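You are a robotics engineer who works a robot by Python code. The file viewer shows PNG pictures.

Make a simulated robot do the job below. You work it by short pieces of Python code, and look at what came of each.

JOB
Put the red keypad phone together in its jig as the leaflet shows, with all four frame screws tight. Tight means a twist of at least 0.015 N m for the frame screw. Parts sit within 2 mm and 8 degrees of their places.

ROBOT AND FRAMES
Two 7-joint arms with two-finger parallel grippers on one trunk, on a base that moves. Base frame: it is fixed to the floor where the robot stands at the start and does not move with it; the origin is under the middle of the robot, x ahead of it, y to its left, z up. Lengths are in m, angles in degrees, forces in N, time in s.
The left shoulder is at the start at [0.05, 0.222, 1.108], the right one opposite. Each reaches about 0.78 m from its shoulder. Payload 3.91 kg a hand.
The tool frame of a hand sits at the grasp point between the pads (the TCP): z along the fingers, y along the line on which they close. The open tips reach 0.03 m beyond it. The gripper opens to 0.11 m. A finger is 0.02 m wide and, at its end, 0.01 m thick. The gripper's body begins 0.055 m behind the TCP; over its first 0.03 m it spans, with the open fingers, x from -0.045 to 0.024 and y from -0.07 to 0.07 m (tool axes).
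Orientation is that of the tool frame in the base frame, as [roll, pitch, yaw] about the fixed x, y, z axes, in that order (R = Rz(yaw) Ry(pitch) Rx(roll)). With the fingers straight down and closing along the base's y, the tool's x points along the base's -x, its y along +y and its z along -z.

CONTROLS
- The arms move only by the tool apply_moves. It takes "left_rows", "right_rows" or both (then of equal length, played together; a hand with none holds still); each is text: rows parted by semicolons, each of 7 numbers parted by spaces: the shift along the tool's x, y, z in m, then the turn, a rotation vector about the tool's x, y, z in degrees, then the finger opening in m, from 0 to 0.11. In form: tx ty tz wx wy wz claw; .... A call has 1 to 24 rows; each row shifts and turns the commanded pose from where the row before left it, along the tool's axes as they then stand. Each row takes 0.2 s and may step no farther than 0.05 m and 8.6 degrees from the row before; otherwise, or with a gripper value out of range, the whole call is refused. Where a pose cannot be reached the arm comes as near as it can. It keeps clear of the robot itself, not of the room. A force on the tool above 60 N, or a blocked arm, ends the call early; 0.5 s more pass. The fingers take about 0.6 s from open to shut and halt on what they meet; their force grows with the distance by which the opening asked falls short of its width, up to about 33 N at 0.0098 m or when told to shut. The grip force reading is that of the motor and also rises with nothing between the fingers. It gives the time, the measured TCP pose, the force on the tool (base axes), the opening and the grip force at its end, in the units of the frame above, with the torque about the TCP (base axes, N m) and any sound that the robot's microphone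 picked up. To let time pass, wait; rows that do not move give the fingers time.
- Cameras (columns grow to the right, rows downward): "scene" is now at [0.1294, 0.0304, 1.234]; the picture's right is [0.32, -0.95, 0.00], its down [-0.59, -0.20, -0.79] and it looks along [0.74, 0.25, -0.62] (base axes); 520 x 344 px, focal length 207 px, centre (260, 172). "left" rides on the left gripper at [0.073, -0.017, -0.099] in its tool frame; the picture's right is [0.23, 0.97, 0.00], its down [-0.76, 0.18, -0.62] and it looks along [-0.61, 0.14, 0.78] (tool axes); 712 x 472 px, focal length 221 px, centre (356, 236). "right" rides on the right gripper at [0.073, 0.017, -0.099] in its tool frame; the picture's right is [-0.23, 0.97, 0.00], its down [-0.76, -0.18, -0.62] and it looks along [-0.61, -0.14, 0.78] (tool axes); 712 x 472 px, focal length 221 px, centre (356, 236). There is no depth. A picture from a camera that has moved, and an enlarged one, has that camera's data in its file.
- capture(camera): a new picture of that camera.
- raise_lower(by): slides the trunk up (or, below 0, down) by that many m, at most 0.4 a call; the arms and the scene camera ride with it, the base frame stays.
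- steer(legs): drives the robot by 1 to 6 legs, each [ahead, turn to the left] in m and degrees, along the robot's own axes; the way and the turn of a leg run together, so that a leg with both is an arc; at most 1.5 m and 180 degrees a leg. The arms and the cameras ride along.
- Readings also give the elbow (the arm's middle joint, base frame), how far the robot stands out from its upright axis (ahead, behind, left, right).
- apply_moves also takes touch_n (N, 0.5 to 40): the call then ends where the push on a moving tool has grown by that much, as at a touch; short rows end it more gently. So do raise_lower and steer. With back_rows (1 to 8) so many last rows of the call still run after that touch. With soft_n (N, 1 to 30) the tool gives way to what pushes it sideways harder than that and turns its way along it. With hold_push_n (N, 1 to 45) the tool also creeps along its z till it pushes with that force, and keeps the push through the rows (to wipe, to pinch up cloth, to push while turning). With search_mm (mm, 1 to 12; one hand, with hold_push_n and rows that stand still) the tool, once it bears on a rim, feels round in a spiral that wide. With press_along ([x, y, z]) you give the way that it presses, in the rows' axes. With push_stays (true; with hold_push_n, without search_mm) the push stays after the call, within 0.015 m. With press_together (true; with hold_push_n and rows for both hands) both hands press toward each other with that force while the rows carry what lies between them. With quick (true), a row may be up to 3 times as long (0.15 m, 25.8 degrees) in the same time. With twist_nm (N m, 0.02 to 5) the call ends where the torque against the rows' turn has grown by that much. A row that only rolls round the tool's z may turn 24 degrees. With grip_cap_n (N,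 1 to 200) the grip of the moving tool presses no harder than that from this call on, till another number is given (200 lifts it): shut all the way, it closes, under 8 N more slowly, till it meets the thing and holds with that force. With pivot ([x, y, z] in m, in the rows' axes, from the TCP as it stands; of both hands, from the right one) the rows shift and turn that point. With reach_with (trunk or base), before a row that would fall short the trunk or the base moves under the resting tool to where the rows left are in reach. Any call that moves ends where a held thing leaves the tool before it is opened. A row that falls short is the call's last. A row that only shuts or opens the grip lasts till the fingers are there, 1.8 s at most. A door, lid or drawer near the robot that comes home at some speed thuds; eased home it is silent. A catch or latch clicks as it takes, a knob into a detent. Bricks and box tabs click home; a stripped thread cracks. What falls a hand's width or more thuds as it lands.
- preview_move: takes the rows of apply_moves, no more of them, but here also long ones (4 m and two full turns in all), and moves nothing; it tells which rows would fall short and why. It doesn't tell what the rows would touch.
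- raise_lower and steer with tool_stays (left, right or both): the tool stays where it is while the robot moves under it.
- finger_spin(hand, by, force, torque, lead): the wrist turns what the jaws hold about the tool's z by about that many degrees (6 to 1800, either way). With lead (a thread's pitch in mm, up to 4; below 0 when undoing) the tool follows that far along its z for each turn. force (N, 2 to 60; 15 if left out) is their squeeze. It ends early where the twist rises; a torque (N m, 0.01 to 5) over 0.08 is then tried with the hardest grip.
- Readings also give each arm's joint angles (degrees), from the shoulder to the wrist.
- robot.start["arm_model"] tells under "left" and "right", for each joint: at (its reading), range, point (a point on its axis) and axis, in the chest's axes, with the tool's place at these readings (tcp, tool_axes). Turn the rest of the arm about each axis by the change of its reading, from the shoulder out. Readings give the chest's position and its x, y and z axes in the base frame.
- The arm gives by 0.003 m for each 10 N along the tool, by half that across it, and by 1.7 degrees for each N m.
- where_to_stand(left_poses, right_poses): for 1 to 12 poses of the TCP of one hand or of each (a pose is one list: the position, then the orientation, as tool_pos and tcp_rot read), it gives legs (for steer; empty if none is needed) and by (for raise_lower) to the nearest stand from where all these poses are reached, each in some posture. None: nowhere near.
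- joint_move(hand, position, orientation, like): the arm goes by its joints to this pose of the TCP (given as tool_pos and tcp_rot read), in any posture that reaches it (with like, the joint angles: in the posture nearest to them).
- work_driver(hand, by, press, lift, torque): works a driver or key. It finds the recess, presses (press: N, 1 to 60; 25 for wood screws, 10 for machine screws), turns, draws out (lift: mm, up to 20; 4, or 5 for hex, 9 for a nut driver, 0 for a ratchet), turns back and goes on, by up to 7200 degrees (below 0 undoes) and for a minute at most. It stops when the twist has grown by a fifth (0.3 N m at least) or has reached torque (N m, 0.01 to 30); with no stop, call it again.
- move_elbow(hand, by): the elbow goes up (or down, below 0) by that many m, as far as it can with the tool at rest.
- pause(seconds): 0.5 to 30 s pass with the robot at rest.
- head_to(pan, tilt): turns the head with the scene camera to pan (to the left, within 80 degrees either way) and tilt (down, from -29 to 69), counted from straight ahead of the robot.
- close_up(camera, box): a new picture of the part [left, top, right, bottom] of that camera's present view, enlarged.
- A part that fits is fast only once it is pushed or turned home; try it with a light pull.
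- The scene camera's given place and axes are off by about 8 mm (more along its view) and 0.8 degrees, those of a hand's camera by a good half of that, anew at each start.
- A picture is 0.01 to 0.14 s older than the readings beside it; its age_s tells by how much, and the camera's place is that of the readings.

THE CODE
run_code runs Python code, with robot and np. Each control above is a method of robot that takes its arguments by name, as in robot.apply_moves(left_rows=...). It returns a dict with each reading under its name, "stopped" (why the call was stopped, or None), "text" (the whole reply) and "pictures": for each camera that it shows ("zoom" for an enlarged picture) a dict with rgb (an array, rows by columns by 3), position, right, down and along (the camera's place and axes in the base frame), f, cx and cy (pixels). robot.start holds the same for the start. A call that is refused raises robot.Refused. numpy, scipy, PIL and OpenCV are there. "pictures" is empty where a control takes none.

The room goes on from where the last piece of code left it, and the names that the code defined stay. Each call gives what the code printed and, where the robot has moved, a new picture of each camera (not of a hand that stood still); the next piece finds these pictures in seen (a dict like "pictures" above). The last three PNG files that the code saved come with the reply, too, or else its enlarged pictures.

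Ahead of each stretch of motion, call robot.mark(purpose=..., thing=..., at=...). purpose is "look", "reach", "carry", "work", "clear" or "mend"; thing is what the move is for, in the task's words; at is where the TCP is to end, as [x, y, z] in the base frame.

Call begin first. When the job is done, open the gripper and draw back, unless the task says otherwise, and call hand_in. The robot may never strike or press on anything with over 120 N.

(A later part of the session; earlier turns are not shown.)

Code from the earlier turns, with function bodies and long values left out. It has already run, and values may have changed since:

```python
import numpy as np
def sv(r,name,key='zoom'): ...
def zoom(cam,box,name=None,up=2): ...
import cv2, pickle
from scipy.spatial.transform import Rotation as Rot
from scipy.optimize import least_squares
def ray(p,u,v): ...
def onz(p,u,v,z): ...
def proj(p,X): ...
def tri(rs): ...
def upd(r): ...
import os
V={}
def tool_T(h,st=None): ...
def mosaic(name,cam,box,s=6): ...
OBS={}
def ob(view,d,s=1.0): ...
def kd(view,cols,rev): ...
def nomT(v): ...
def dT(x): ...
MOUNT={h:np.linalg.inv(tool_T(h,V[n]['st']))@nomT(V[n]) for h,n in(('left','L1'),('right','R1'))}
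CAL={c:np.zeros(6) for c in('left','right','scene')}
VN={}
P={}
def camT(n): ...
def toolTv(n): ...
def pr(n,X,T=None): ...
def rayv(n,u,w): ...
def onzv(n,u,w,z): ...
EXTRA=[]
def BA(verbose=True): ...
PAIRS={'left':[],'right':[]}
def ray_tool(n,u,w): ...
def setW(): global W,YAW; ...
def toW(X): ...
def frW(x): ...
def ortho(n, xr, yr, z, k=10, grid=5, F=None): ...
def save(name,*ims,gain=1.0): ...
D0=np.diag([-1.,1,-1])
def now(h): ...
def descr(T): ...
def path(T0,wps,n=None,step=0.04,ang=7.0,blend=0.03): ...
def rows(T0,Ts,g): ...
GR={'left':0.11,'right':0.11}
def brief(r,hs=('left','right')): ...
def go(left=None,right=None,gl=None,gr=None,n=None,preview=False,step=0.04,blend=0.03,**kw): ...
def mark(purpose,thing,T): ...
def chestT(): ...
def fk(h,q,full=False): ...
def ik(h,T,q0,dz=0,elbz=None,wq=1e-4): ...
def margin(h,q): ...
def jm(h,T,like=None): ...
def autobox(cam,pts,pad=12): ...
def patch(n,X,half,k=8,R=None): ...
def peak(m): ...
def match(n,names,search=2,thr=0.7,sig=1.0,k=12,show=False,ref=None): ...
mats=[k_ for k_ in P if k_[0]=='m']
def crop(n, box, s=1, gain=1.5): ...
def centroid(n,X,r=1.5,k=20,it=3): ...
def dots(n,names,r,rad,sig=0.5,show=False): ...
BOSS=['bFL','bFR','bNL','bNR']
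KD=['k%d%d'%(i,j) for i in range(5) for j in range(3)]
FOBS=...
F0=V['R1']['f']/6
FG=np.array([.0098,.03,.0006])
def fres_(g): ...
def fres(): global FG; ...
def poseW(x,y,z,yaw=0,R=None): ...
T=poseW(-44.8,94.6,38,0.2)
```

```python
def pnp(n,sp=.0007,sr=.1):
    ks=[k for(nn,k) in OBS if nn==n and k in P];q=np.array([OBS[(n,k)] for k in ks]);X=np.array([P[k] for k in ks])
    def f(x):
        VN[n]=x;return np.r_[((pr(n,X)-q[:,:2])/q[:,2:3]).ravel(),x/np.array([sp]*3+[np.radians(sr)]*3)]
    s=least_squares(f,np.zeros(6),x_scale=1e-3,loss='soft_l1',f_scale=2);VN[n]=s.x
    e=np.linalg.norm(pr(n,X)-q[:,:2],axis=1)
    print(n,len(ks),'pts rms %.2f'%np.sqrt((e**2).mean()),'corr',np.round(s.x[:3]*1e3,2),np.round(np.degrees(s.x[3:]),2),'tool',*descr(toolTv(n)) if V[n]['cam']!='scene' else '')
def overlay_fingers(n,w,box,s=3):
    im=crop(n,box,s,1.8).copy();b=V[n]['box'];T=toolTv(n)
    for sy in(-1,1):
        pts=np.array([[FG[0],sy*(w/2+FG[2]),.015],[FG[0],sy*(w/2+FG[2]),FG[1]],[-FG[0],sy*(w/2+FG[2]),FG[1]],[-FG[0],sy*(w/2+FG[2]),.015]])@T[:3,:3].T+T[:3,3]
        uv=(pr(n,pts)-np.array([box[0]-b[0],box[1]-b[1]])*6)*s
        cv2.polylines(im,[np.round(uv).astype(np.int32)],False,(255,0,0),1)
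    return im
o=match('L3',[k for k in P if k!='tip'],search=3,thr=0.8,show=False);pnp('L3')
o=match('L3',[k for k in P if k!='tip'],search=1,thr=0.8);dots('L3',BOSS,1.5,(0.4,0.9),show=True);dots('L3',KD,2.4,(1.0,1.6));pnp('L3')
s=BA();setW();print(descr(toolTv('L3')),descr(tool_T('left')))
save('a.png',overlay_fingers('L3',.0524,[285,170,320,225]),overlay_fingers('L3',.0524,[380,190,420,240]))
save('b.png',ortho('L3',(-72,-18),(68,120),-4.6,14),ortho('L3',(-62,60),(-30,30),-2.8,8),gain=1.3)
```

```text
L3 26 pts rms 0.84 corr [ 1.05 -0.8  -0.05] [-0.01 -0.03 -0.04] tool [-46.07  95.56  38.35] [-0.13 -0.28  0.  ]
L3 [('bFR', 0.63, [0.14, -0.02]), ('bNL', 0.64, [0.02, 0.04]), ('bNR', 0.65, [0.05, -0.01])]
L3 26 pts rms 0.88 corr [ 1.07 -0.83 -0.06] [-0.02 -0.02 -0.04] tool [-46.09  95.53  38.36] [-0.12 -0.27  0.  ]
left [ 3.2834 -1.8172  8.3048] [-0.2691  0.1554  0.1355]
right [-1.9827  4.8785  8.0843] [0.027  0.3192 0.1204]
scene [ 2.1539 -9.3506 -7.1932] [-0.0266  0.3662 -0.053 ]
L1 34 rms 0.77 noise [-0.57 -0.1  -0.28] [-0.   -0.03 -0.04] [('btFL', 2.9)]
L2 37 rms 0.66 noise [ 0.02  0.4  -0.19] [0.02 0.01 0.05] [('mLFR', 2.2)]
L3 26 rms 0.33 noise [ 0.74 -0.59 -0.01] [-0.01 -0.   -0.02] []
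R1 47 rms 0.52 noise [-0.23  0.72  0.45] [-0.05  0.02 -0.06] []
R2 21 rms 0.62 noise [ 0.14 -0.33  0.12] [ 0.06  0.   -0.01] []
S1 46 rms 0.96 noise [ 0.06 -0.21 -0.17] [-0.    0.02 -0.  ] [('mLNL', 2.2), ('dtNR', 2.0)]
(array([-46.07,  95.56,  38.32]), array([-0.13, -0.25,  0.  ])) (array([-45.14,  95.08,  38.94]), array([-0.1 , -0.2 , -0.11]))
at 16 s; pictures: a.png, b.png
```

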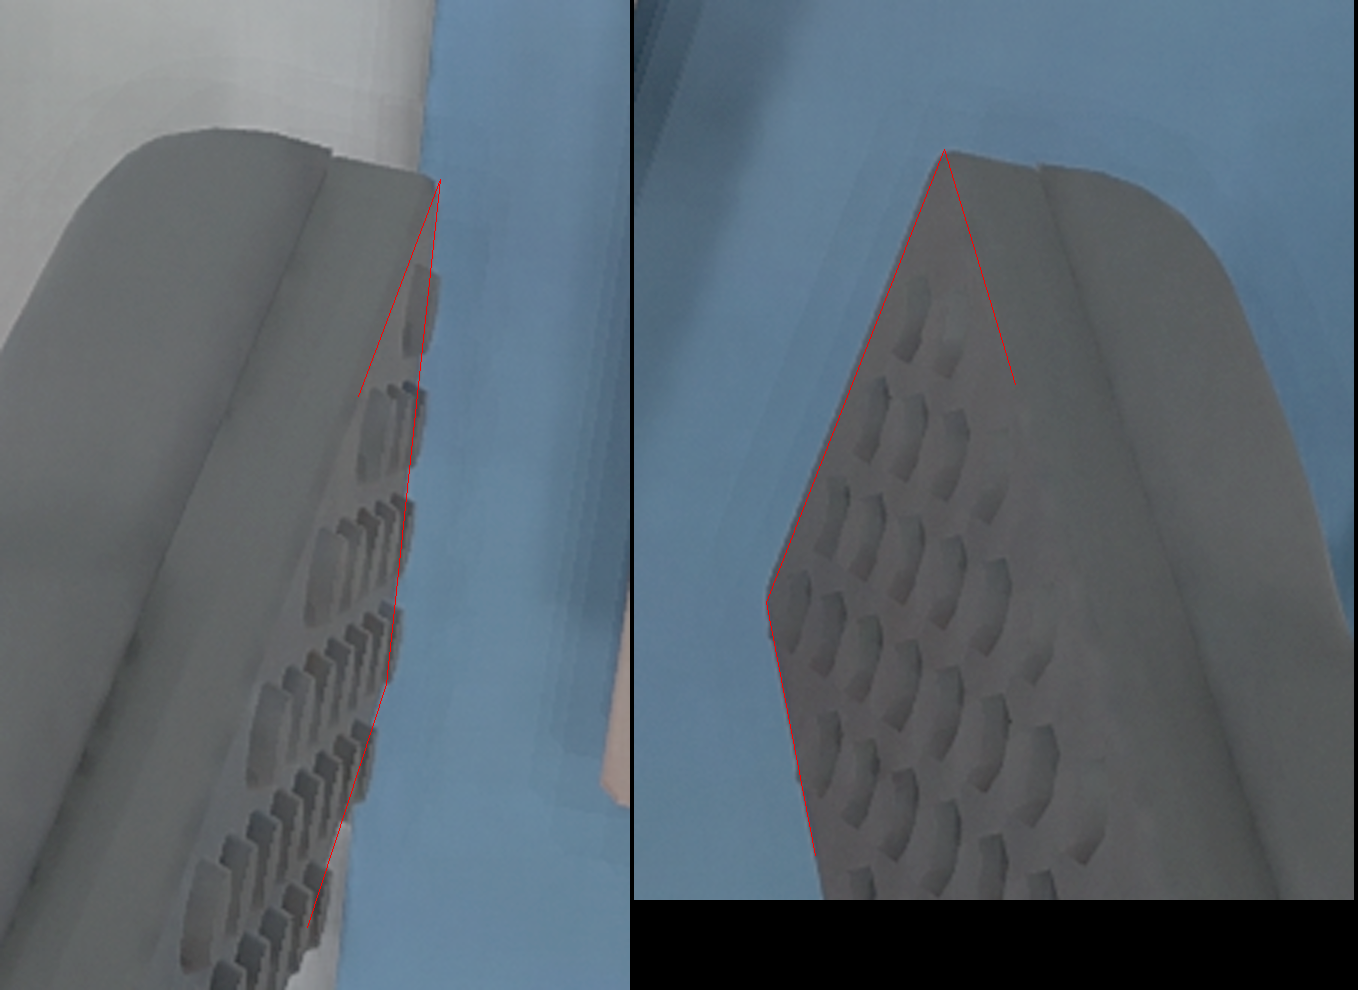

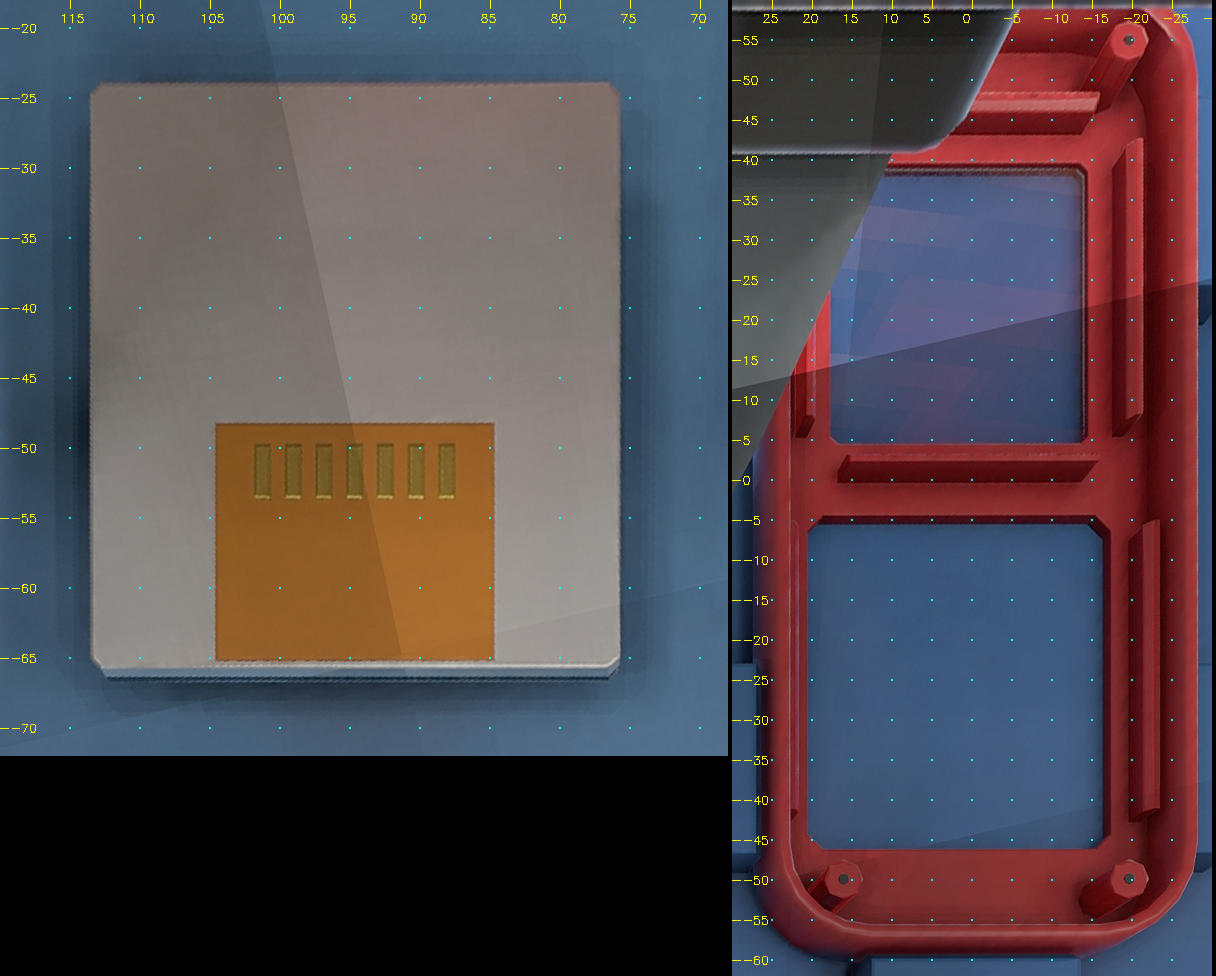

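```python
EST={'left':toolTv('L3'),'right':toolTv('R2')}
def go(left=None,right=None,gl=None,gr=None,n=None,preview=False,step=0.04,blend=0.03,still=0,**kw):
    w={'left':left,'right':right};g={'left':gl,'right':gr};T0={h:EST[h] for h in w if w[h] is not None}
    for h in T0:
        if isinstance(w[h],np.ndarray) and w[h].ndim==2: w[h]=[w[h]]
    if n is None: n=max(len(path(T0[h],w[h],step=step)) for h in T0)
    a={};gl_={}
    for h in T0:
        gg=GR[h] if g[h] is None else g[h]
        if callable(gg): gg=[gg((i+1)/n) for i in range(n)]
        if np.isscalar(gg): gg=[gg]*n
        Ts=path(T0[h],w[h],n,step=step,blend=blend)
        a[h+'_rows']=rows(T0[h],Ts+[Ts[-1]]*still,list(gg)+[gg[-1]]*still);gl_[h]=gg[-1]
    if preview:
        r=robot.preview_move(**a);print(n,'rows:',r['text']);return r
    r=upd(robot.apply_moves(**a,**kw));brief(r,list(T0))
    for h in T0:
        GR[h]=gl_[h];PAIRS[h].append(np.linalg.inv(tool_T(h))@now(h)@MOUNT[h])
        EST[h]=w[h][-1].copy() if not r['stopped'] else now(h)
    return r
def grip(h,w,n=1,**kw):
    r=upd(robot.apply_moves(**{h+'_rows':'; '.join(['0 0 0 0 0 0 %.4f'%w]*n)},**kw));GR[h]=w;brief(r,[h]);return r
STATIC=BOSS+mats+['s0','s1','s2','s3']
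def look(h,name,box,names=None,search=2.5):
    mosaic(name,h,box);names=names or [k for k in P if k not in GONE]
    VN[name]=np.zeros(6)
    match(name,names,search=search,thr=0.8);pnp(name)
    match(name,names,search=0.8,thr=0.8)
    dots(name,[k for k in BOSS if k in names],1.5,(0.5,0.8));dots(name,[k for k in KD if k in names],2.4,(1.1,1.5));pnp(name)
    EST[h]=toolTv(name)
GONE={'tip'}
T=poseW(-44.8,94.6,23.3,0.0)
r=go(left=T,n=4)
r=grip('left',0,grip_cap_n=6)
GONE|={'dtNL','dtNR','dtFL','dtFR'}
look('left','L4',[120,110,560,280])
save('b.png',ortho('L4',(-72,-18),(68,120),-4.6,14),gain=1.3)
```

```text
t 17.1 stopped: None
left [-43.78  93.86  22.89] [-0.09 -0.21 -0.03] F [0.4, 0.2, 0.0] Tq [-0.02, 0.03, -0.01] w 0.0524 gf 0.0 q [76.9, 24.4, -91.1, 108.5, 76.4, -87.5, 85.9]
  > left joints allow a turn about the tool's z of: [260.0, -100.0]
t 18.5 stopped: None
left [-43.9   94.08  22.58] [-0.1  -0.21 -0.04] F [-1.5, -0.4, 0.0] Tq [-0.03, 0.02, -0.01] w 0.0373 gf 3.5 q [76.9, 24.4, -91.1, 108.6, 76.4, -87.5, 85.9]
  > left joints allow a turn about the tool's z of: [260.0, -100.0]
L4 21 pts rms 0.40 corr [ 0.43  0.36 -1.49] [ 0.08 -0.06 -0.06] tool [-44.33  94.45  24.07] [-0.17 -0.27  0.02]
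L4 21 pts rms 0.41 corr [ 0.44  0.35 -1.49] [ 0.06 -0.06 -0.06] tool [-44.34  94.43  24.07] [-0.16 -0.27  0.02]
at 19 s; pictures: scene, left, b.png
```

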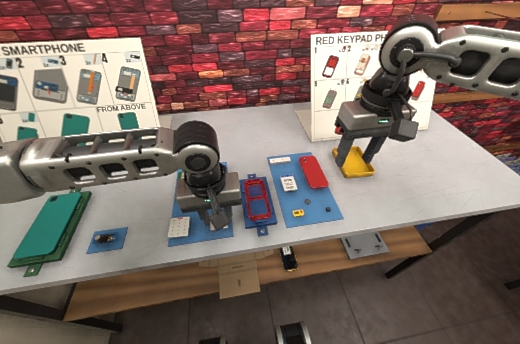

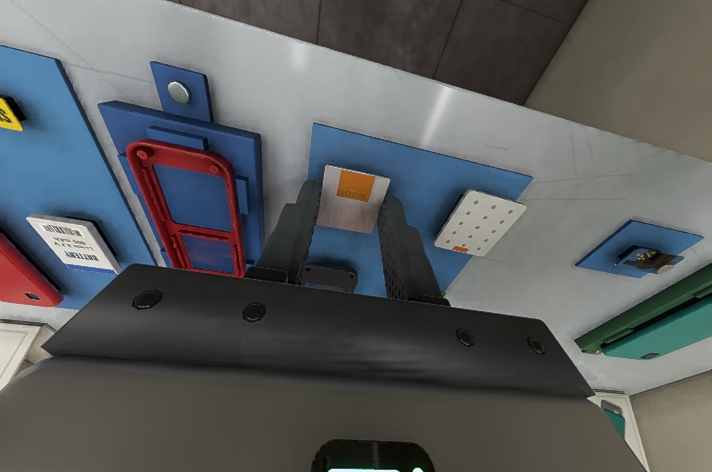

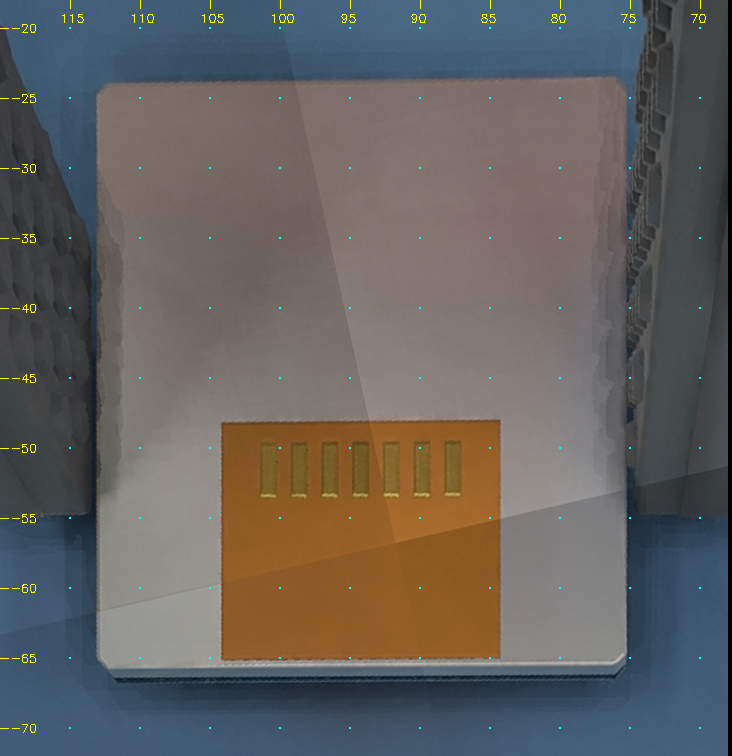

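```python
from scipy.ndimage import map_coordinates
def TW(x,y,z,yaw=0,rx=0,ry=0):
    T=np.eye(4);T[:3,:3]=Rot.from_euler('xyz',[rx,ry,yaw],degrees=True).as_matrix();T[:3,3]=np.array([x,y,z])*1e-3;return W@T
def pd(T):
    M=np.linalg.inv(W)@T;return np.round(M[:3,3]*1e3,2),np.round(Rot.from_matrix(M[:3,:3]).as_euler('xyz',degrees=True),2)
def ap(T,X): return np.asarray(X,float)*1e-3@T[:3,:3].T+T[:3,3]
def edgepts(n,T,seg,srch=0.8,ds=1.0,minc=6):
    a,b=np.array(seg[0],float),np.array(seg[1],float);L=np.linalg.norm(b-a);t=(b-a)/L;nn=np.cross([0,0,1],t) if len(seg)<3 else np.array(seg[2],float)
    m=max(3,int(L/ds));s=np.arange(-srch-.3,srch+.301,0.04);out=[];img=V[n]['rgb']
    for f in (np.arange(m)+.5)/m:
        c=a+(b-a)*f;G=c+s[:,None,None]*nn+np.linspace(-.4,.4,7)[None,:,None]*t
        uv=(pr(n,ap(T,G))-.5).astype(np.float32)
        if uv.min()<3 or uv[...,0].max()>img.shape[1]-3 or uv[...,1].max()>img.shape[0]-3: continue
        pf=cv2.remap(img,uv[...,0],uv[...,1],cv2.INTER_LINEAR).astype(np.float32).mean(1)
        pf=cv2.GaussianBlur(pf,(1,0),sigmaX=0.01,sigmaY=2.5);g=np.linalg.norm(pf[2:]-pf[:-2],axis=1);g[:6]=0;g[-6:]=0
        i=int(np.argmax(g))
        if g[i]*3<minc or g[i-1]==0 or g[i+1]==0: continue
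        d=s[1+i]+0.04*0.5*(g[i-1]-g[i+1])/(g[i-1]-2*g[i]+g[i+1]-1e-9)
        out.append((c,d,pr(n,ap(T,c+d*nn))))
    return out
def fitpart(views,T,segs,srch=(1.2,0.6,0.4),sig=(1,1,1,2,2,2),verbose=True,pts=None):
    T0=T.copy();sg=np.r_[np.array(sig[:3])*1e-3,np.radians(sig[3:])];x=np.zeros(6)
    for sr in srch:
        T=T0@dT(x);E=[]
        for n in views:
            for si,sgm in enumerate(segs[n] if isinstance(segs,dict) else segs):
                e=edgepts(n,T,sgm,sr)
                if e:E.append((n,si,sgm,np.array([q[2] for q in e]),np.array([q[1] for q in e])))
        def f(x):
            Tt=T0@dT(x);r=[]
            for n,si,sgm,uv,d in E:
                A,B=pr(n,ap(Tt,[sgm[0],sgm[1]]));t=(B-A)/np.linalg.norm(B-A);r.append(((uv-A)@np.array([-t[1],t[0]]))/1.5)
            for n,X,uv in(pts or []): r.append((pr(n,ap(Tt,X))-uv).ravel()/0.7)
            return np.concatenate(r+[x/sg])
        x=least_squares(f,x,x_scale=1e-3,loss='soft_l1',f_scale=0.7).x
    T=T0@dT(x)
    if verbose:
        print('part',*pd(T))
        for n in views: print('  ',n,[(si,len(e),round(float(np.median([q[1] for q in e])),2)) for si,sgm in enumerate(segs[n] if isinstance(segs,dict) else segs) for e in [edgepts(n,T,sgm,0.4)] if e])
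    return T
def rect(x0,x1,y0,y1,z=0,c=1.5):
    # far, left, near, right; normals point outward
    return [((x1,y1-c,z),(x1,y0+c,z)),((x0+c,y1,z),(x1-c,y1,z)),((x0,y0+c,z),(x0,y1-c,z)),((x1-c,y0,z),(x0+c,y0,z))]
o_=rect(-20.9,20.9,-18.9,18.9);fl=rect(-20.35,-3.4,-9.95,9.95,0.15,0.8)
DISP=[o_[0],o_[1],o_[3]]+fl
Td=fitpart(['L3','L2','R1','L1'],TW(-44.8,94.6,-4.6),DISP)
Td4=fitpart(['L4'],Td,DISP,sig=(1,1,.3,.5,.5,2))
print('in hand',np.linalg.inv(EST['left'])@Td4)
```

```text
part [-44.96  94.62  -4.62] [-0.05 -0.51  0.02]
   L3 [(0, 34, 0.02), (1, 38, 0.03), (2, 38, 0.01), (3, 18, 0.11), (4, 15, 0.06), (5, 18, 0.36), (6, 15, -0.02)]
   L2 [(0, 34, -0.09), (1, 38, -0.06), (2, 38, 0.05), (3, 18, 0.09), (4, 15, -0.02), (5, 18, 0.38), (6, 15, 0.05)]
   R1 [(0, 34, 0.02), (1, 38, -0.07), (2, 38, 0.03), (3, 18, 0.04), (4, 15, 0.09), (5, 18, 0.39), (6, 15, -0.01)]
   L1 [(0, 34, 0.05), (1, 35, 0.06), (2, 27, -0.08), (3, 18, 0.03), (4, 10, 0.04), (6, 6, 0.13)]
part [-45.17  94.2   -4.29] [-1.01 -1.16 -0.07]
   L4 [(0, 34, -0.01), (1, 38, -0.02), (2, 38, -0.02), (3, 18, 0.29), (4, 15, 0.02), (5, 18, 0.1), (6, 15, 0.02)]
in hand [[-0.9999 -0.0019  0.0155  0.001 ]
 [-0.0017  0.9999  0.0149 -0.0002]
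 [-0.0155  0.0148 -0.9998  0.0284]
 [ 0.      0.      0.      1.    ]]
at 19 s; pictures: none, as the robot has not moved
```

```python
fl=rect(-20.35,-3.3,-9.98,9.98,0.15,0.8);DISP=[o_[0],o_[1],o_[3],fl[0],fl[1],fl[3]]
Td4=fitpart(['L4'],Td,DISP,sig=(1,1,.3,.5,.5,2))
INH=np.linalg.inv(EST['left'])@Td4
def tool_for(INH,x,y,ztcp,yaw=0):
    T=poseW(x,y,ztcp,yaw)
    for _ in range(3):
        p,a=pd(T@INH);q,b=descr(T);T=poseW(q[0]+x-p[0],q[1]+y-p[1],ztcp,b[2]+yaw-a[2])
    return T
T=tool_for(INH,24.7,0,35);print(descr(T))
mark('carry','display',tool_for(INH,24.7,0,30.5))
r=go(left=[poseW(-44,94.4,50),tool_for(INH,24.7,0,52),T],step=0.025,blend=0.02)
look('left','L5',[150,60,600,280])
look('right','R5',[480,0,712,235])
```

```text
part [-44.87  94.21  -4.51] [-0.88 -0.59 -0.04]
   L4 [(0, 34, 0.01), (1, 38, 0.0), (2, 38, 0.01), (3, 18, -0.01), (4, 15, 0.0), (5, 15, -0.01)]
(array([25.36,  0.14, 35.  ]), array([0.  , 0.  , 0.06]))
t 20.8 stopped: None
left [25.02 -0.26 31.87] [0.56 0.43 0.04] F [-0.5, -0.3, 0.3] Tq [0.01, -0.01, -0.02] w 0.0373 gf 4.7 q [79.4, 3.3, -89.4, 76.9, 79.8, -88.2, 75.1]
  > left joints allow a turn about the tool's z of: [240.0, -100.0]
L5 4 pts rms 0.51 corr [-0.43  1.09 -1.2 ] [-0.03 -0.    0.02] tool [25.46  0.81 33.08] [0.59 0.43 0.02]
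L5 4 pts rms 0.56 corr [-0.41  1.1  -1.19] [-0.03  0.    0.04] tool [25.44  0.83 33.07] [0.59 0.43 0.  ]
R5 6 pts rms 0.49 corr [ 0.21 -0.37  0.28] [0.05 0.02 0.03] tool [ -18.15 -201.27  136.41] [0.07 0.03 0.11]
R5 6 pts rms 0.58 corr [ 0.21 -0.41  0.21] [0.06 0.   0.02] tool [ -18.16 -201.3   136.48] [0.06 0.02 0.12]
at 21 s; pictures: scene, left, R5.png
```

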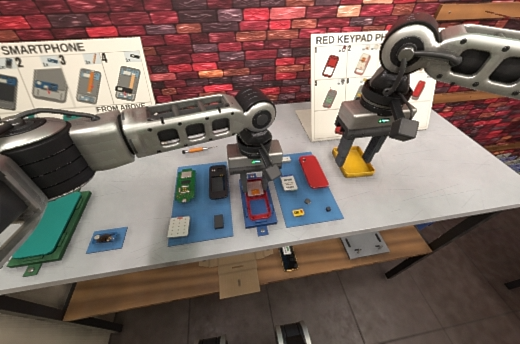

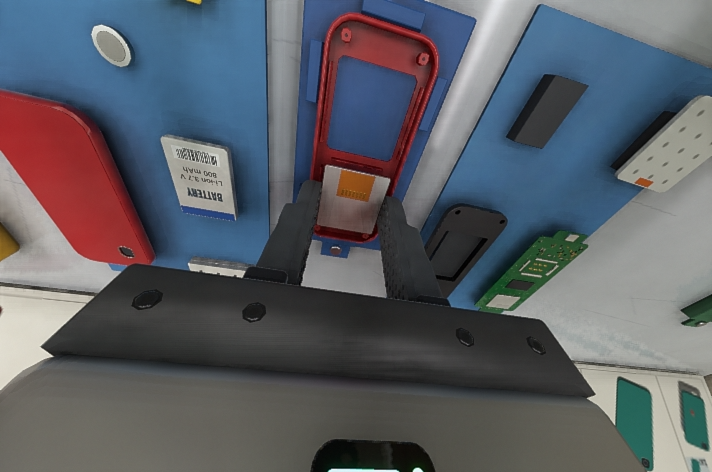

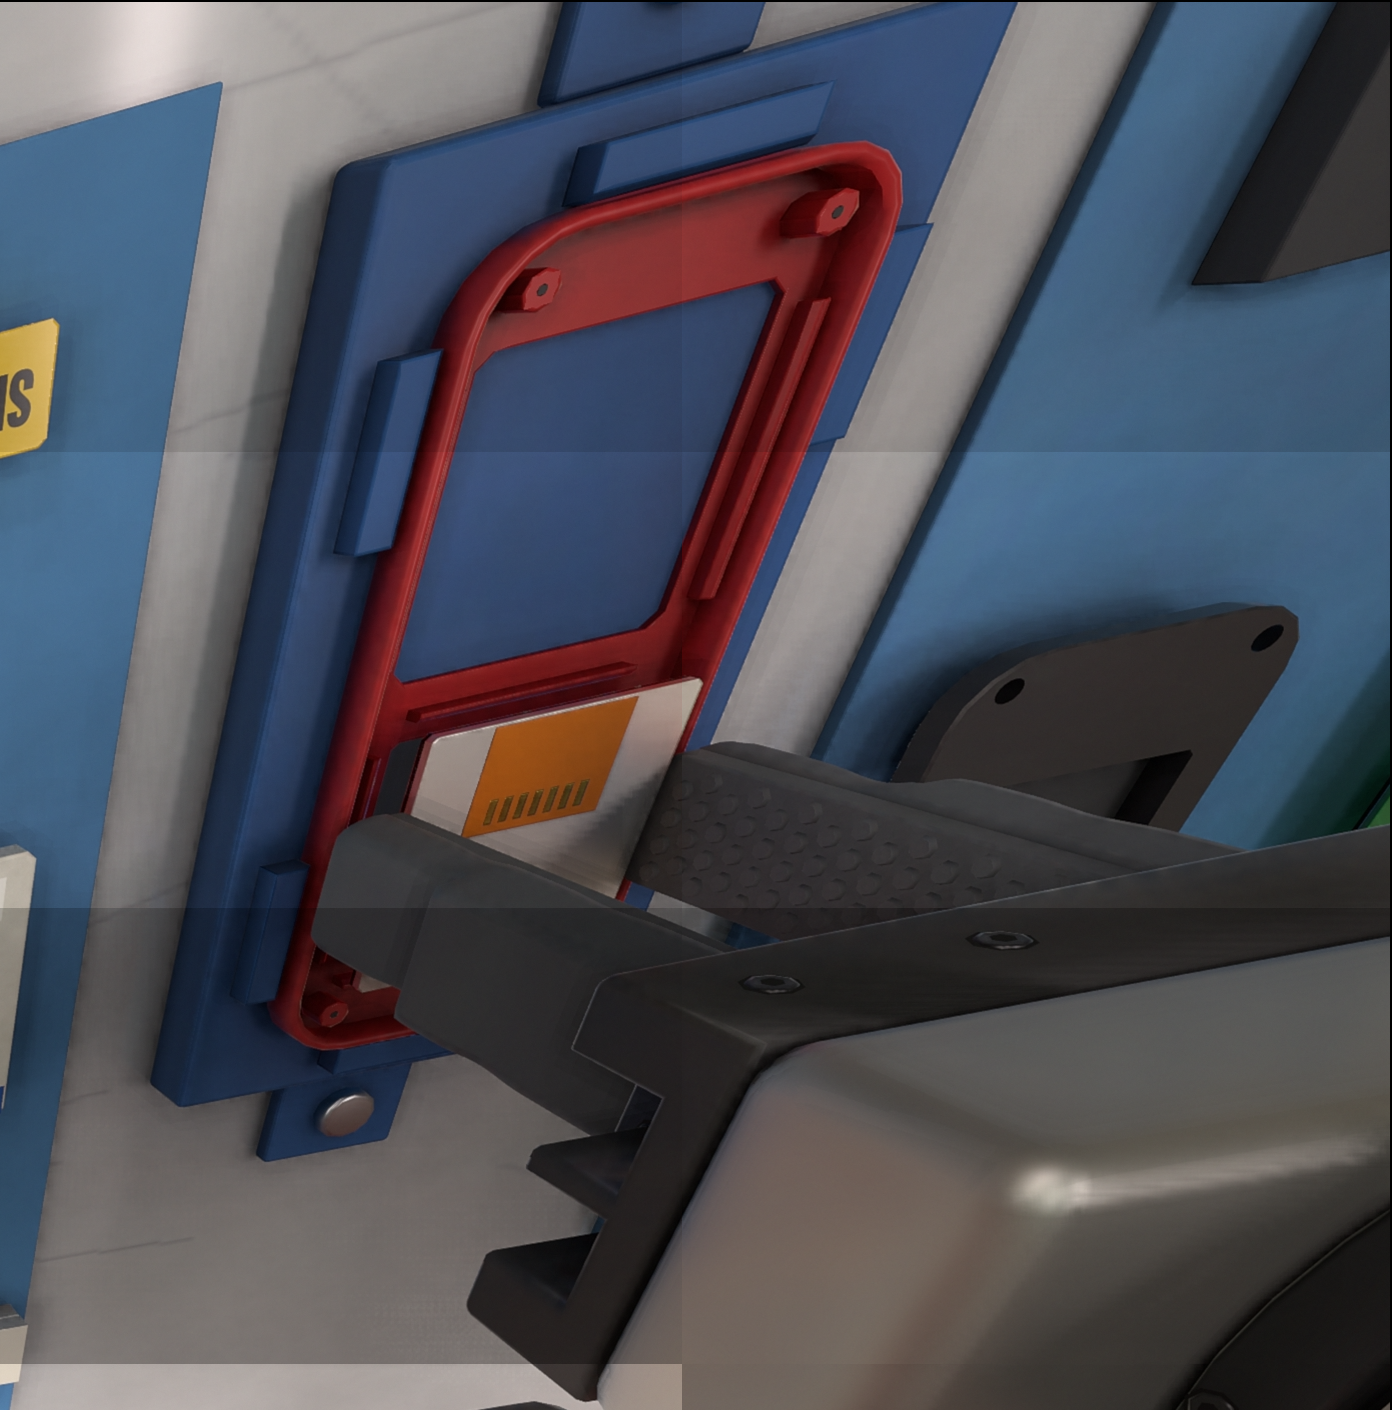

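```python
look('left','L5',[150,0,600,280])
print(sorted(k for(n,k) in OBS if n=='L5'),sorted(k for(n,k) in OBS if n=='R5'))
Tp=fitpart(['L5'],EST['left']@INH,DISP,sig=(1,1,.3,.5,.5,2))
print((np.linalg.inv(EST['left'])@Tp)[:3,3],INH[:3,3])
Tp2=fitpart(['L5','R5'],Tp,{'L5':DISP,'R5':[fl[1],fl[3],((-3.3,9,.15),(-3.3,-5,.15)),((-19,18.9,0),(-10,18.9,0))]},sig=(1,1,1,1,1,2))
save('a.png',ortho('L5',(-62,65),(-30,30),-2.8,10),ortho('L5',(-62,65),(-30,30),pd(Tp2)[0][2],10),gain=1.3)
```

```text
L5 6 pts rms 0.37 corr [-0.28  1.12 -1.28] [ 0.01 -0.04  0.07] tool [25.31  0.85 33.16] [ 0.55  0.39 -0.03]
L5 6 pts rms 0.26 corr [-0.24  1.14 -1.29] [ 0.02 -0.09  0.07] tool [25.26  0.86 33.17] [ 0.54  0.34 -0.03]
['bFL', 'bFR', 'bNL', 'bNR', 'fNL', 'fNR'] ['bFR', 'bNL', 'bNR', 'fNL', 'fNR', 'mRNL']
part [24.36  0.99  4.73] [-0.25  0.02 -0.1 ]
   L5 [(0, 34, 0.01), (1, 38, -0.0), (2, 38, 0.02), (3, 18, -0.01), (4, 15, -0.01), (5, 15, -0.01)]
[ 0.0007 -0.0001  0.0284] [ 0.0007 -0.0001  0.0286]
part [24.35  0.99  4.75] [-0.09  0.03 -0.1 ]
   L5 [(0, 34, 0.01), (1, 38, -0.02), (2, 38, 0.01), (3, 18, -0.0), (4, 15, -0.01), (5, 15, -0.02)]
   R5 [(0, 15, 0.01), (1, 15, 0.03), (2, 14, -0.05), (3, 9, 0.06)]
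at 21 s; pictures: a.png
```

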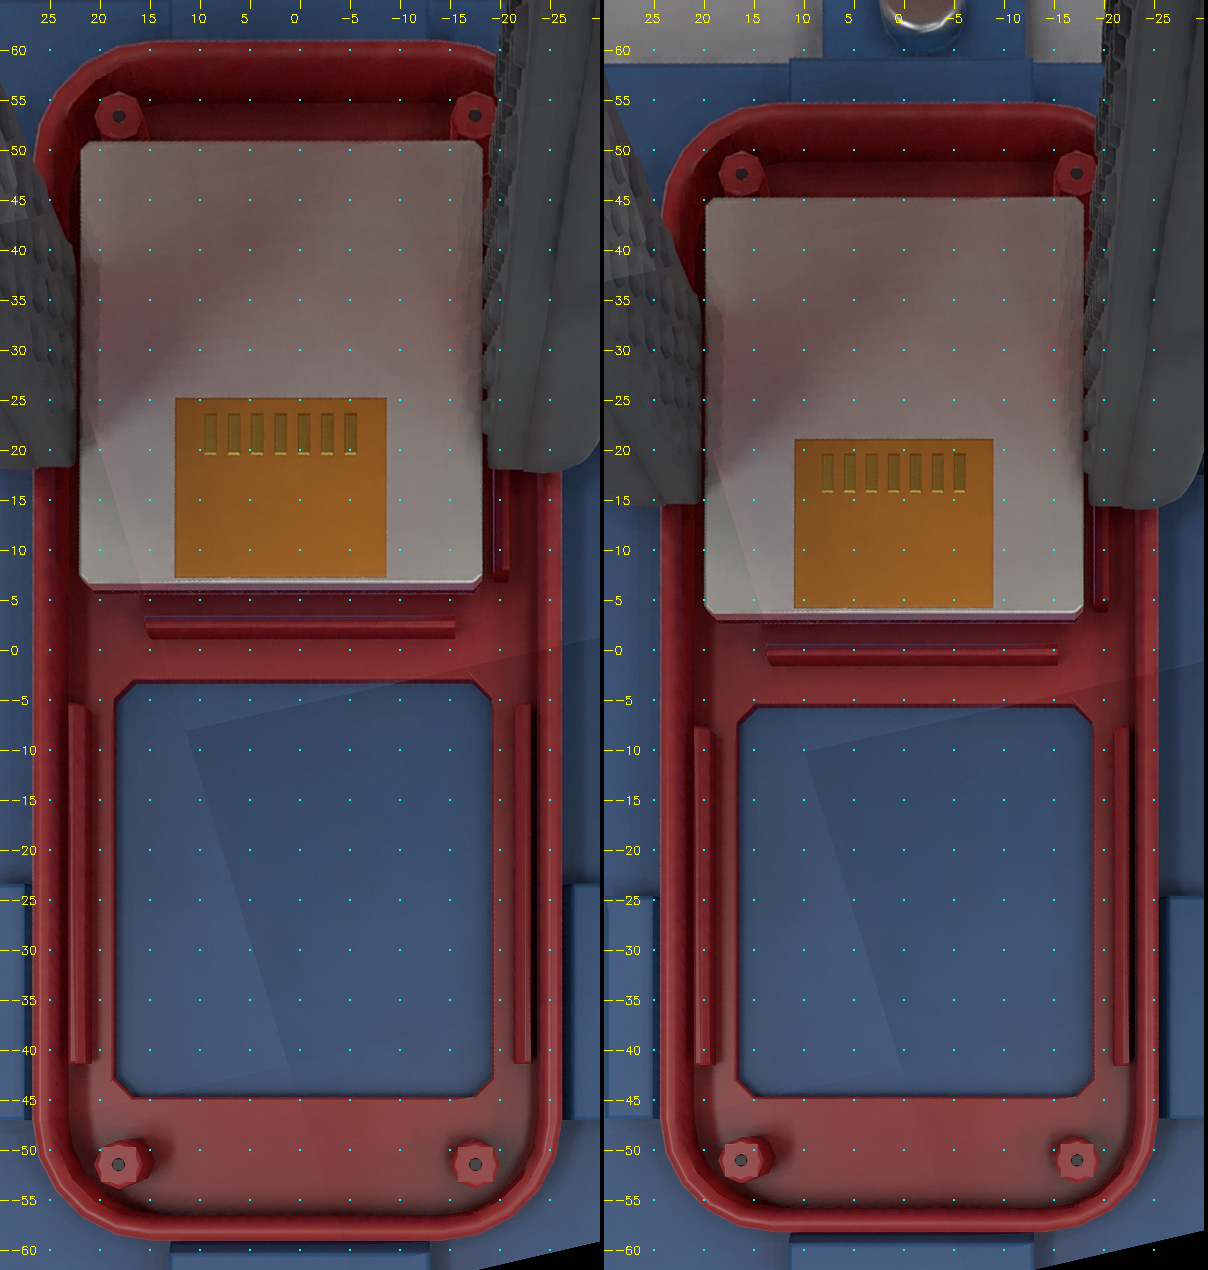

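```python
def shifted(T,dx=0,dy=0,dz=0,dyaw=0,about=None):
    T=T.copy();R=Rot.from_euler('z',dyaw,degrees=True).as_matrix();c=T[:3,3].copy() if about is None else about
    T[:3,:3]=R@T[:3,:3];T[:3,3]=c+R@(T[:3,3]-c)+W[:3,:3]@np.array([dx,dy,dz])*1e-3;return T
r=go(left=shifted(EST['left'],0.35,-0.99,-2.7,0.1),n=3)
JIG=BOSS+['fNL','fNR']
look('left','L6',[235,0,520,265],JIG)
Tp=fitpart(['L6'],EST['left']@INH,DISP,sig=(1,1,.3,.5,.5,2))
```

```text
t 21.6 stopped: None
left [25.51 -1.15 30.95] [0.52 0.28 0.04] F [-0.4, 0.0, -0.3] Tq [0.0, -0.02, 0.01] w 0.0373 gf 3.8 q [79.2, 3.0, -89.4, 76.5, 79.6, -88.0, 75.0]
  > left joints allow a turn about the tool's z of: [240.0, -100.0]
L6 6 pts rms 0.27 corr [-0.15  0.77 -0.65] [ 0.02 -0.02  0.04] tool [25.67 -0.39 31.6 ] [ 0.5   0.26 -0.  ]
L6 6 pts rms 0.21 corr [-0.13  0.78 -0.68] [ 0.03 -0.05  0.04] tool [25.65 -0.38 31.63] [ 0.49  0.24 -0.  ]
part [24.8  -0.27  3.18] [-0.29 -0.1  -0.07]
   L6 [(0, 34, 0.0), (1, 38, -0.0), (2, 38, 0.01), (3, 18, -0.01), (4, 15, -0.01), (5, 15, -0.01)]
at 22 s; pictures: scene, L6.png
```

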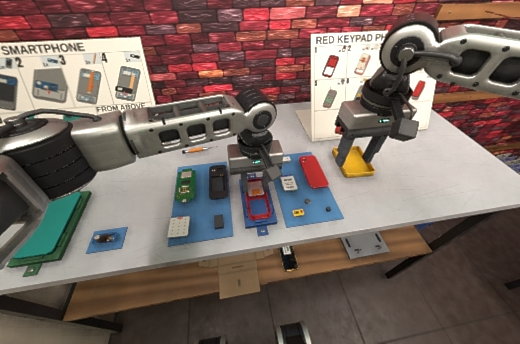

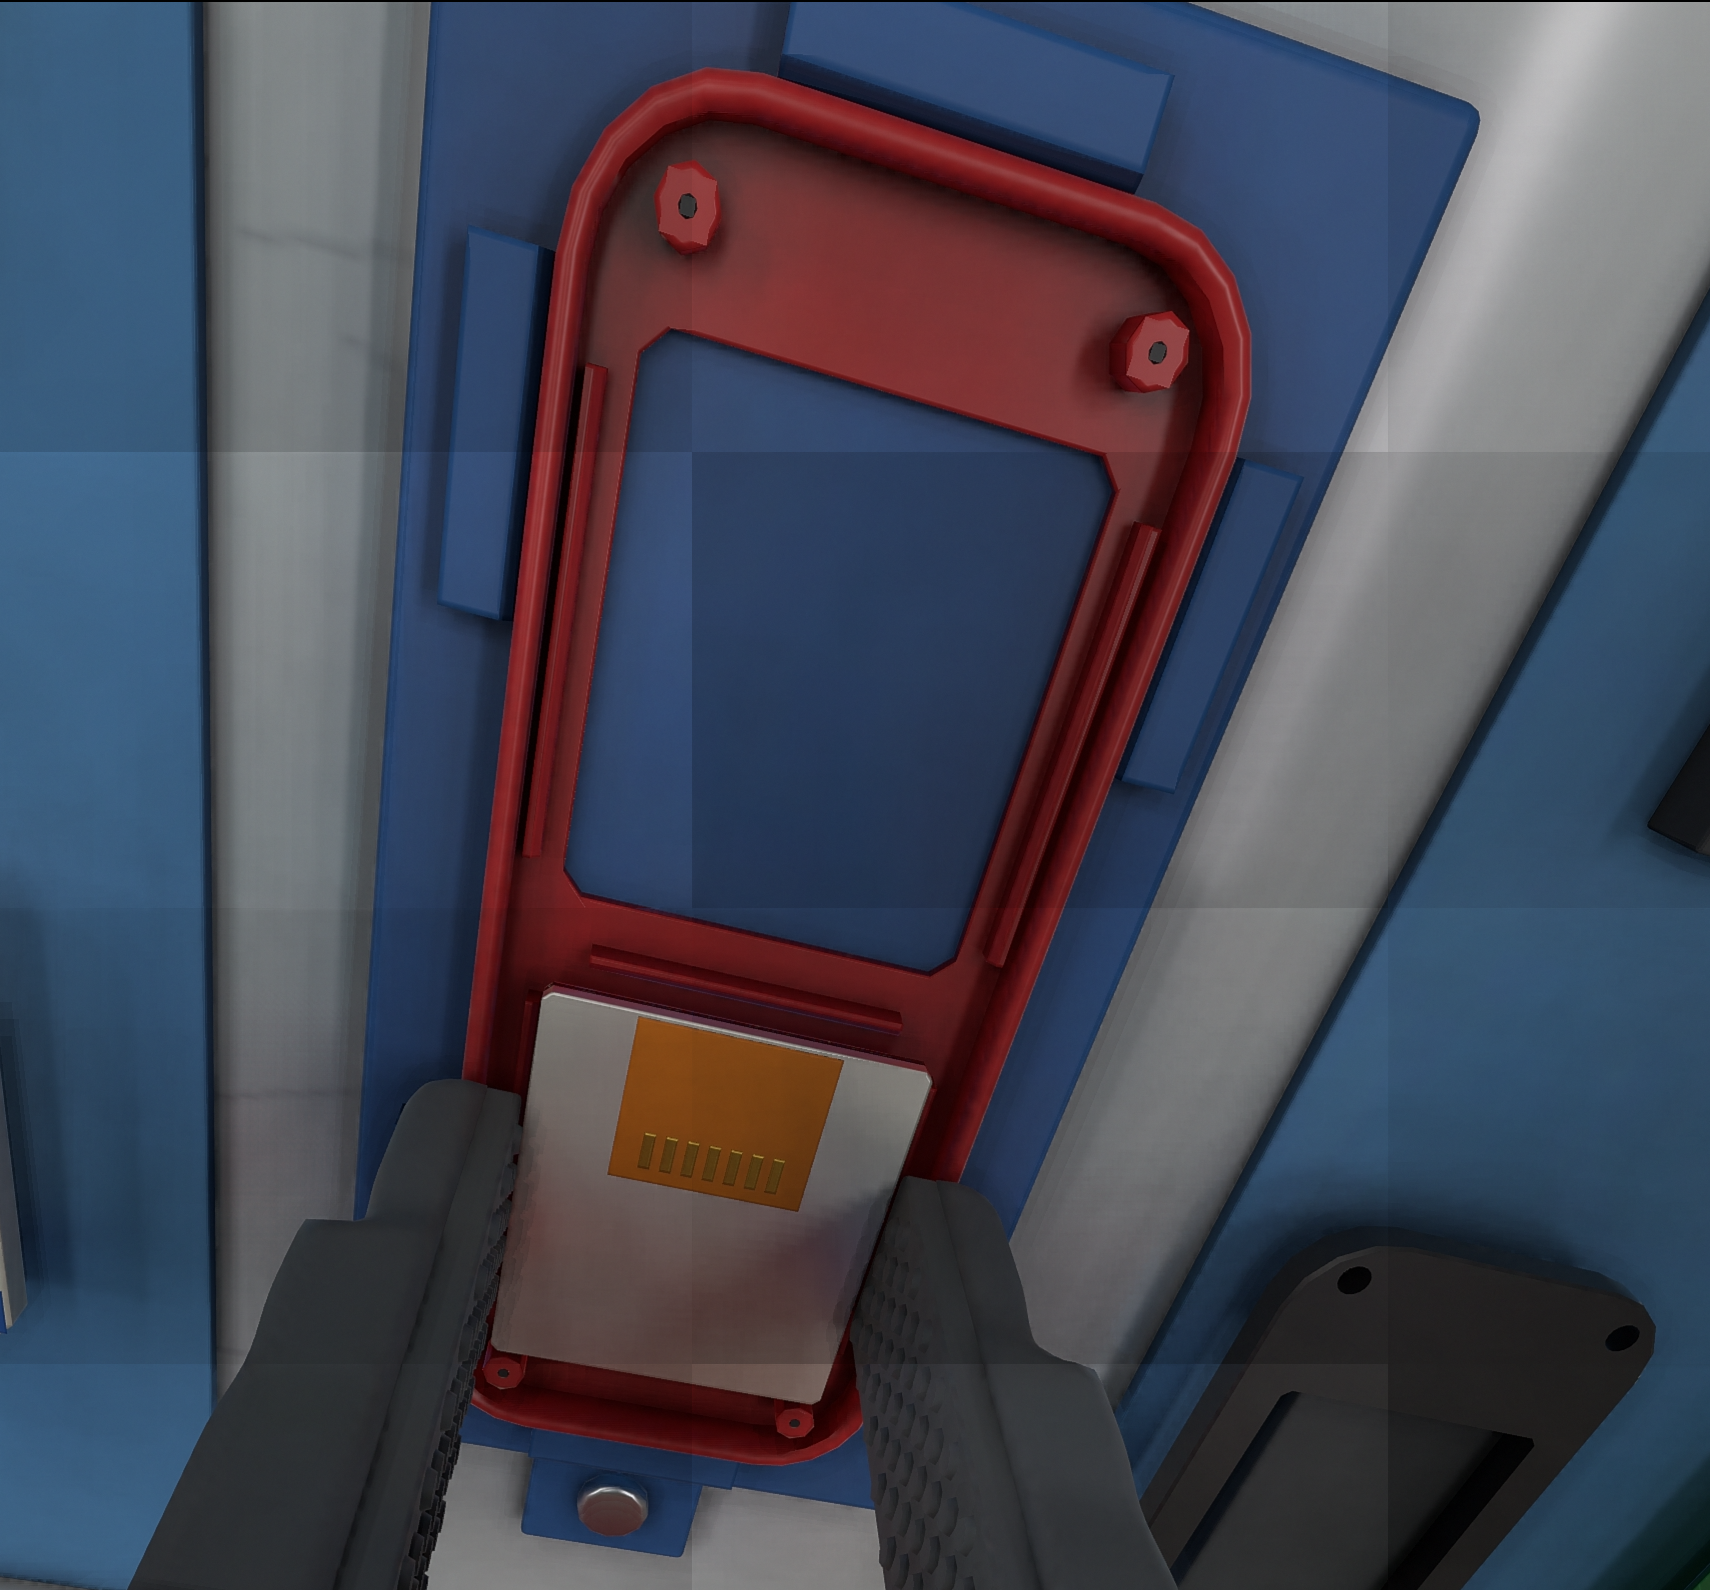

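```python
_mosaic=mosaic
def mosaic(name,cam,box,s=6):
    v=_mosaic(name,cam,box,s);os.remove(name+'.png');return v
r=go(left=shifted(EST['left'],-0.1,0.27,-1.5,0.05),n=2)
look('left','L7',[235,0,520,265],JIG)
Tp=fitpart(['L7'],EST['left']@INH,DISP,sig=(1,1,.3,.5,.5,2))
```

```text
t 22.2 stopped: None
left [26.25 -0.42 29.88] [ 0.5   0.17 -0.04] F [0.0, 0.6, 1.8] Tq [-0.06, -0.01, -0.02] w 0.0373 gf 4.4 q [79.1, 3.0, -89.5, 76.5, 79.5, -87.8, 75.0]
  > left joints allow a turn about the tool's z of: [240.0, -100.0]
L7 6 pts rms 0.47 corr [ 0.67  0.19 -0.34] [ 0.02 -0.   -0.04] tool [25.58 -0.23 30.23] [ 0.48  0.17 -0.01]
L7 6 pts rms 0.50 corr [ 0.68  0.22 -0.36] [ 0.04 -0.01 -0.05] tool [25.57 -0.2  30.24] [0.46 0.16 0.01]
part [24.78 -0.11  1.77] [-0.32 -0.2  -0.07]
   L7 [(0, 34, 0.0), (1, 38, -0.0), (2, 38, 0.01), (3, 18, -0.01), (4, 15, -0.01), (5, 15, -0.0)]
at 22 s; pictures: scene, 226_zoom.png, 227_zoom.png, 228_zoom.png
```

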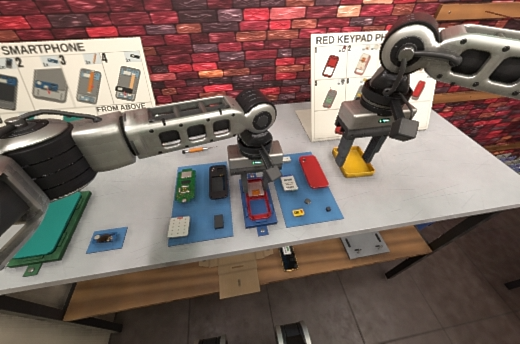

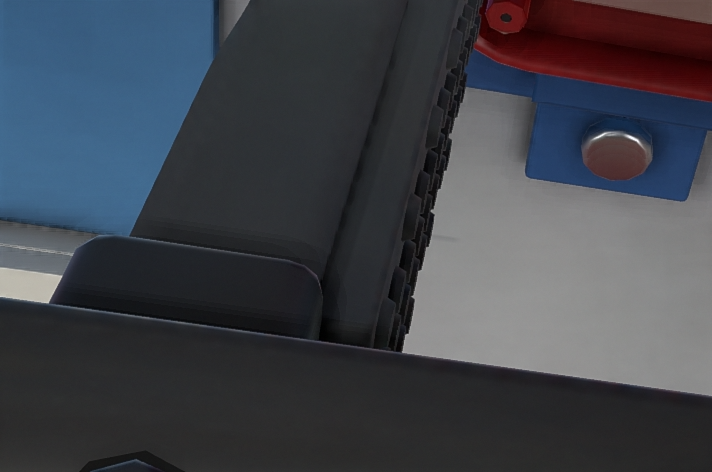

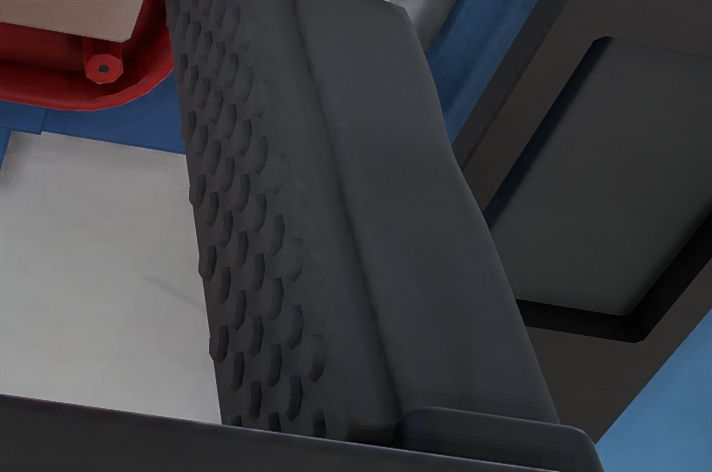

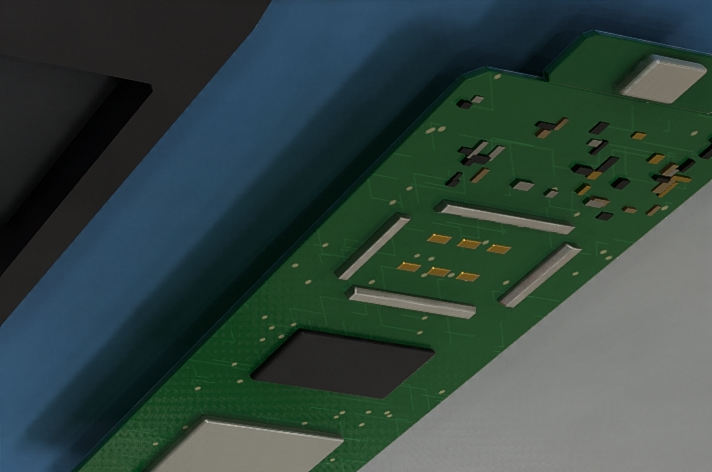

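```python
mark('clear','display',EST['left'])
r=grip('left',0.044)
look('left','L8',[235,0,520,265],JIG)
Tp=fitpart(['L8'],TW(24.75,0,-2.9),DISP,sig=(1,1,1,2,2,2))
save('a.png',ortho('L8',(-5,62),(-30,30),-2.9,12),gain=1.3)
```

```text
t 22.8 stopped: None
left [26.21 -0.41 29.79] [0.32 0.12 0.28] F [0.4, -0.2, 3.0] Tq [-0.05, -0.01, 0.03] w 0.0437 gf 0.0 q [79.0, 3.2, -89.4, 76.7, 79.4, -87.7, 75.4]
  > left joints allow a turn about the tool's z of: [240.0, -100.0]
L8 6 pts rms 0.56 corr [ 0.87 -0.14 -0.5 ] [-0.06  0.   -0.03] tool [25.34 -0.55 30.29] [0.38 0.12 0.32]
L8 6 pts rms 0.62 corr [ 0.88 -0.14 -0.45] [-0.07 -0.01 -0.04] tool [25.33 -0.55 30.24] [0.39 0.11 0.32]
part [24.4  -0.46 -2.7 ] [-0.01 -0.56  0.07]
   L8 [(0, 34, -0.0), (1, 38, 0.01), (2, 38, 0.01), (3, 18, -0.0), (4, 15, -0.02), (5, 15, -0.03)]
at 23 s; pictures: scene, left, a.png
```

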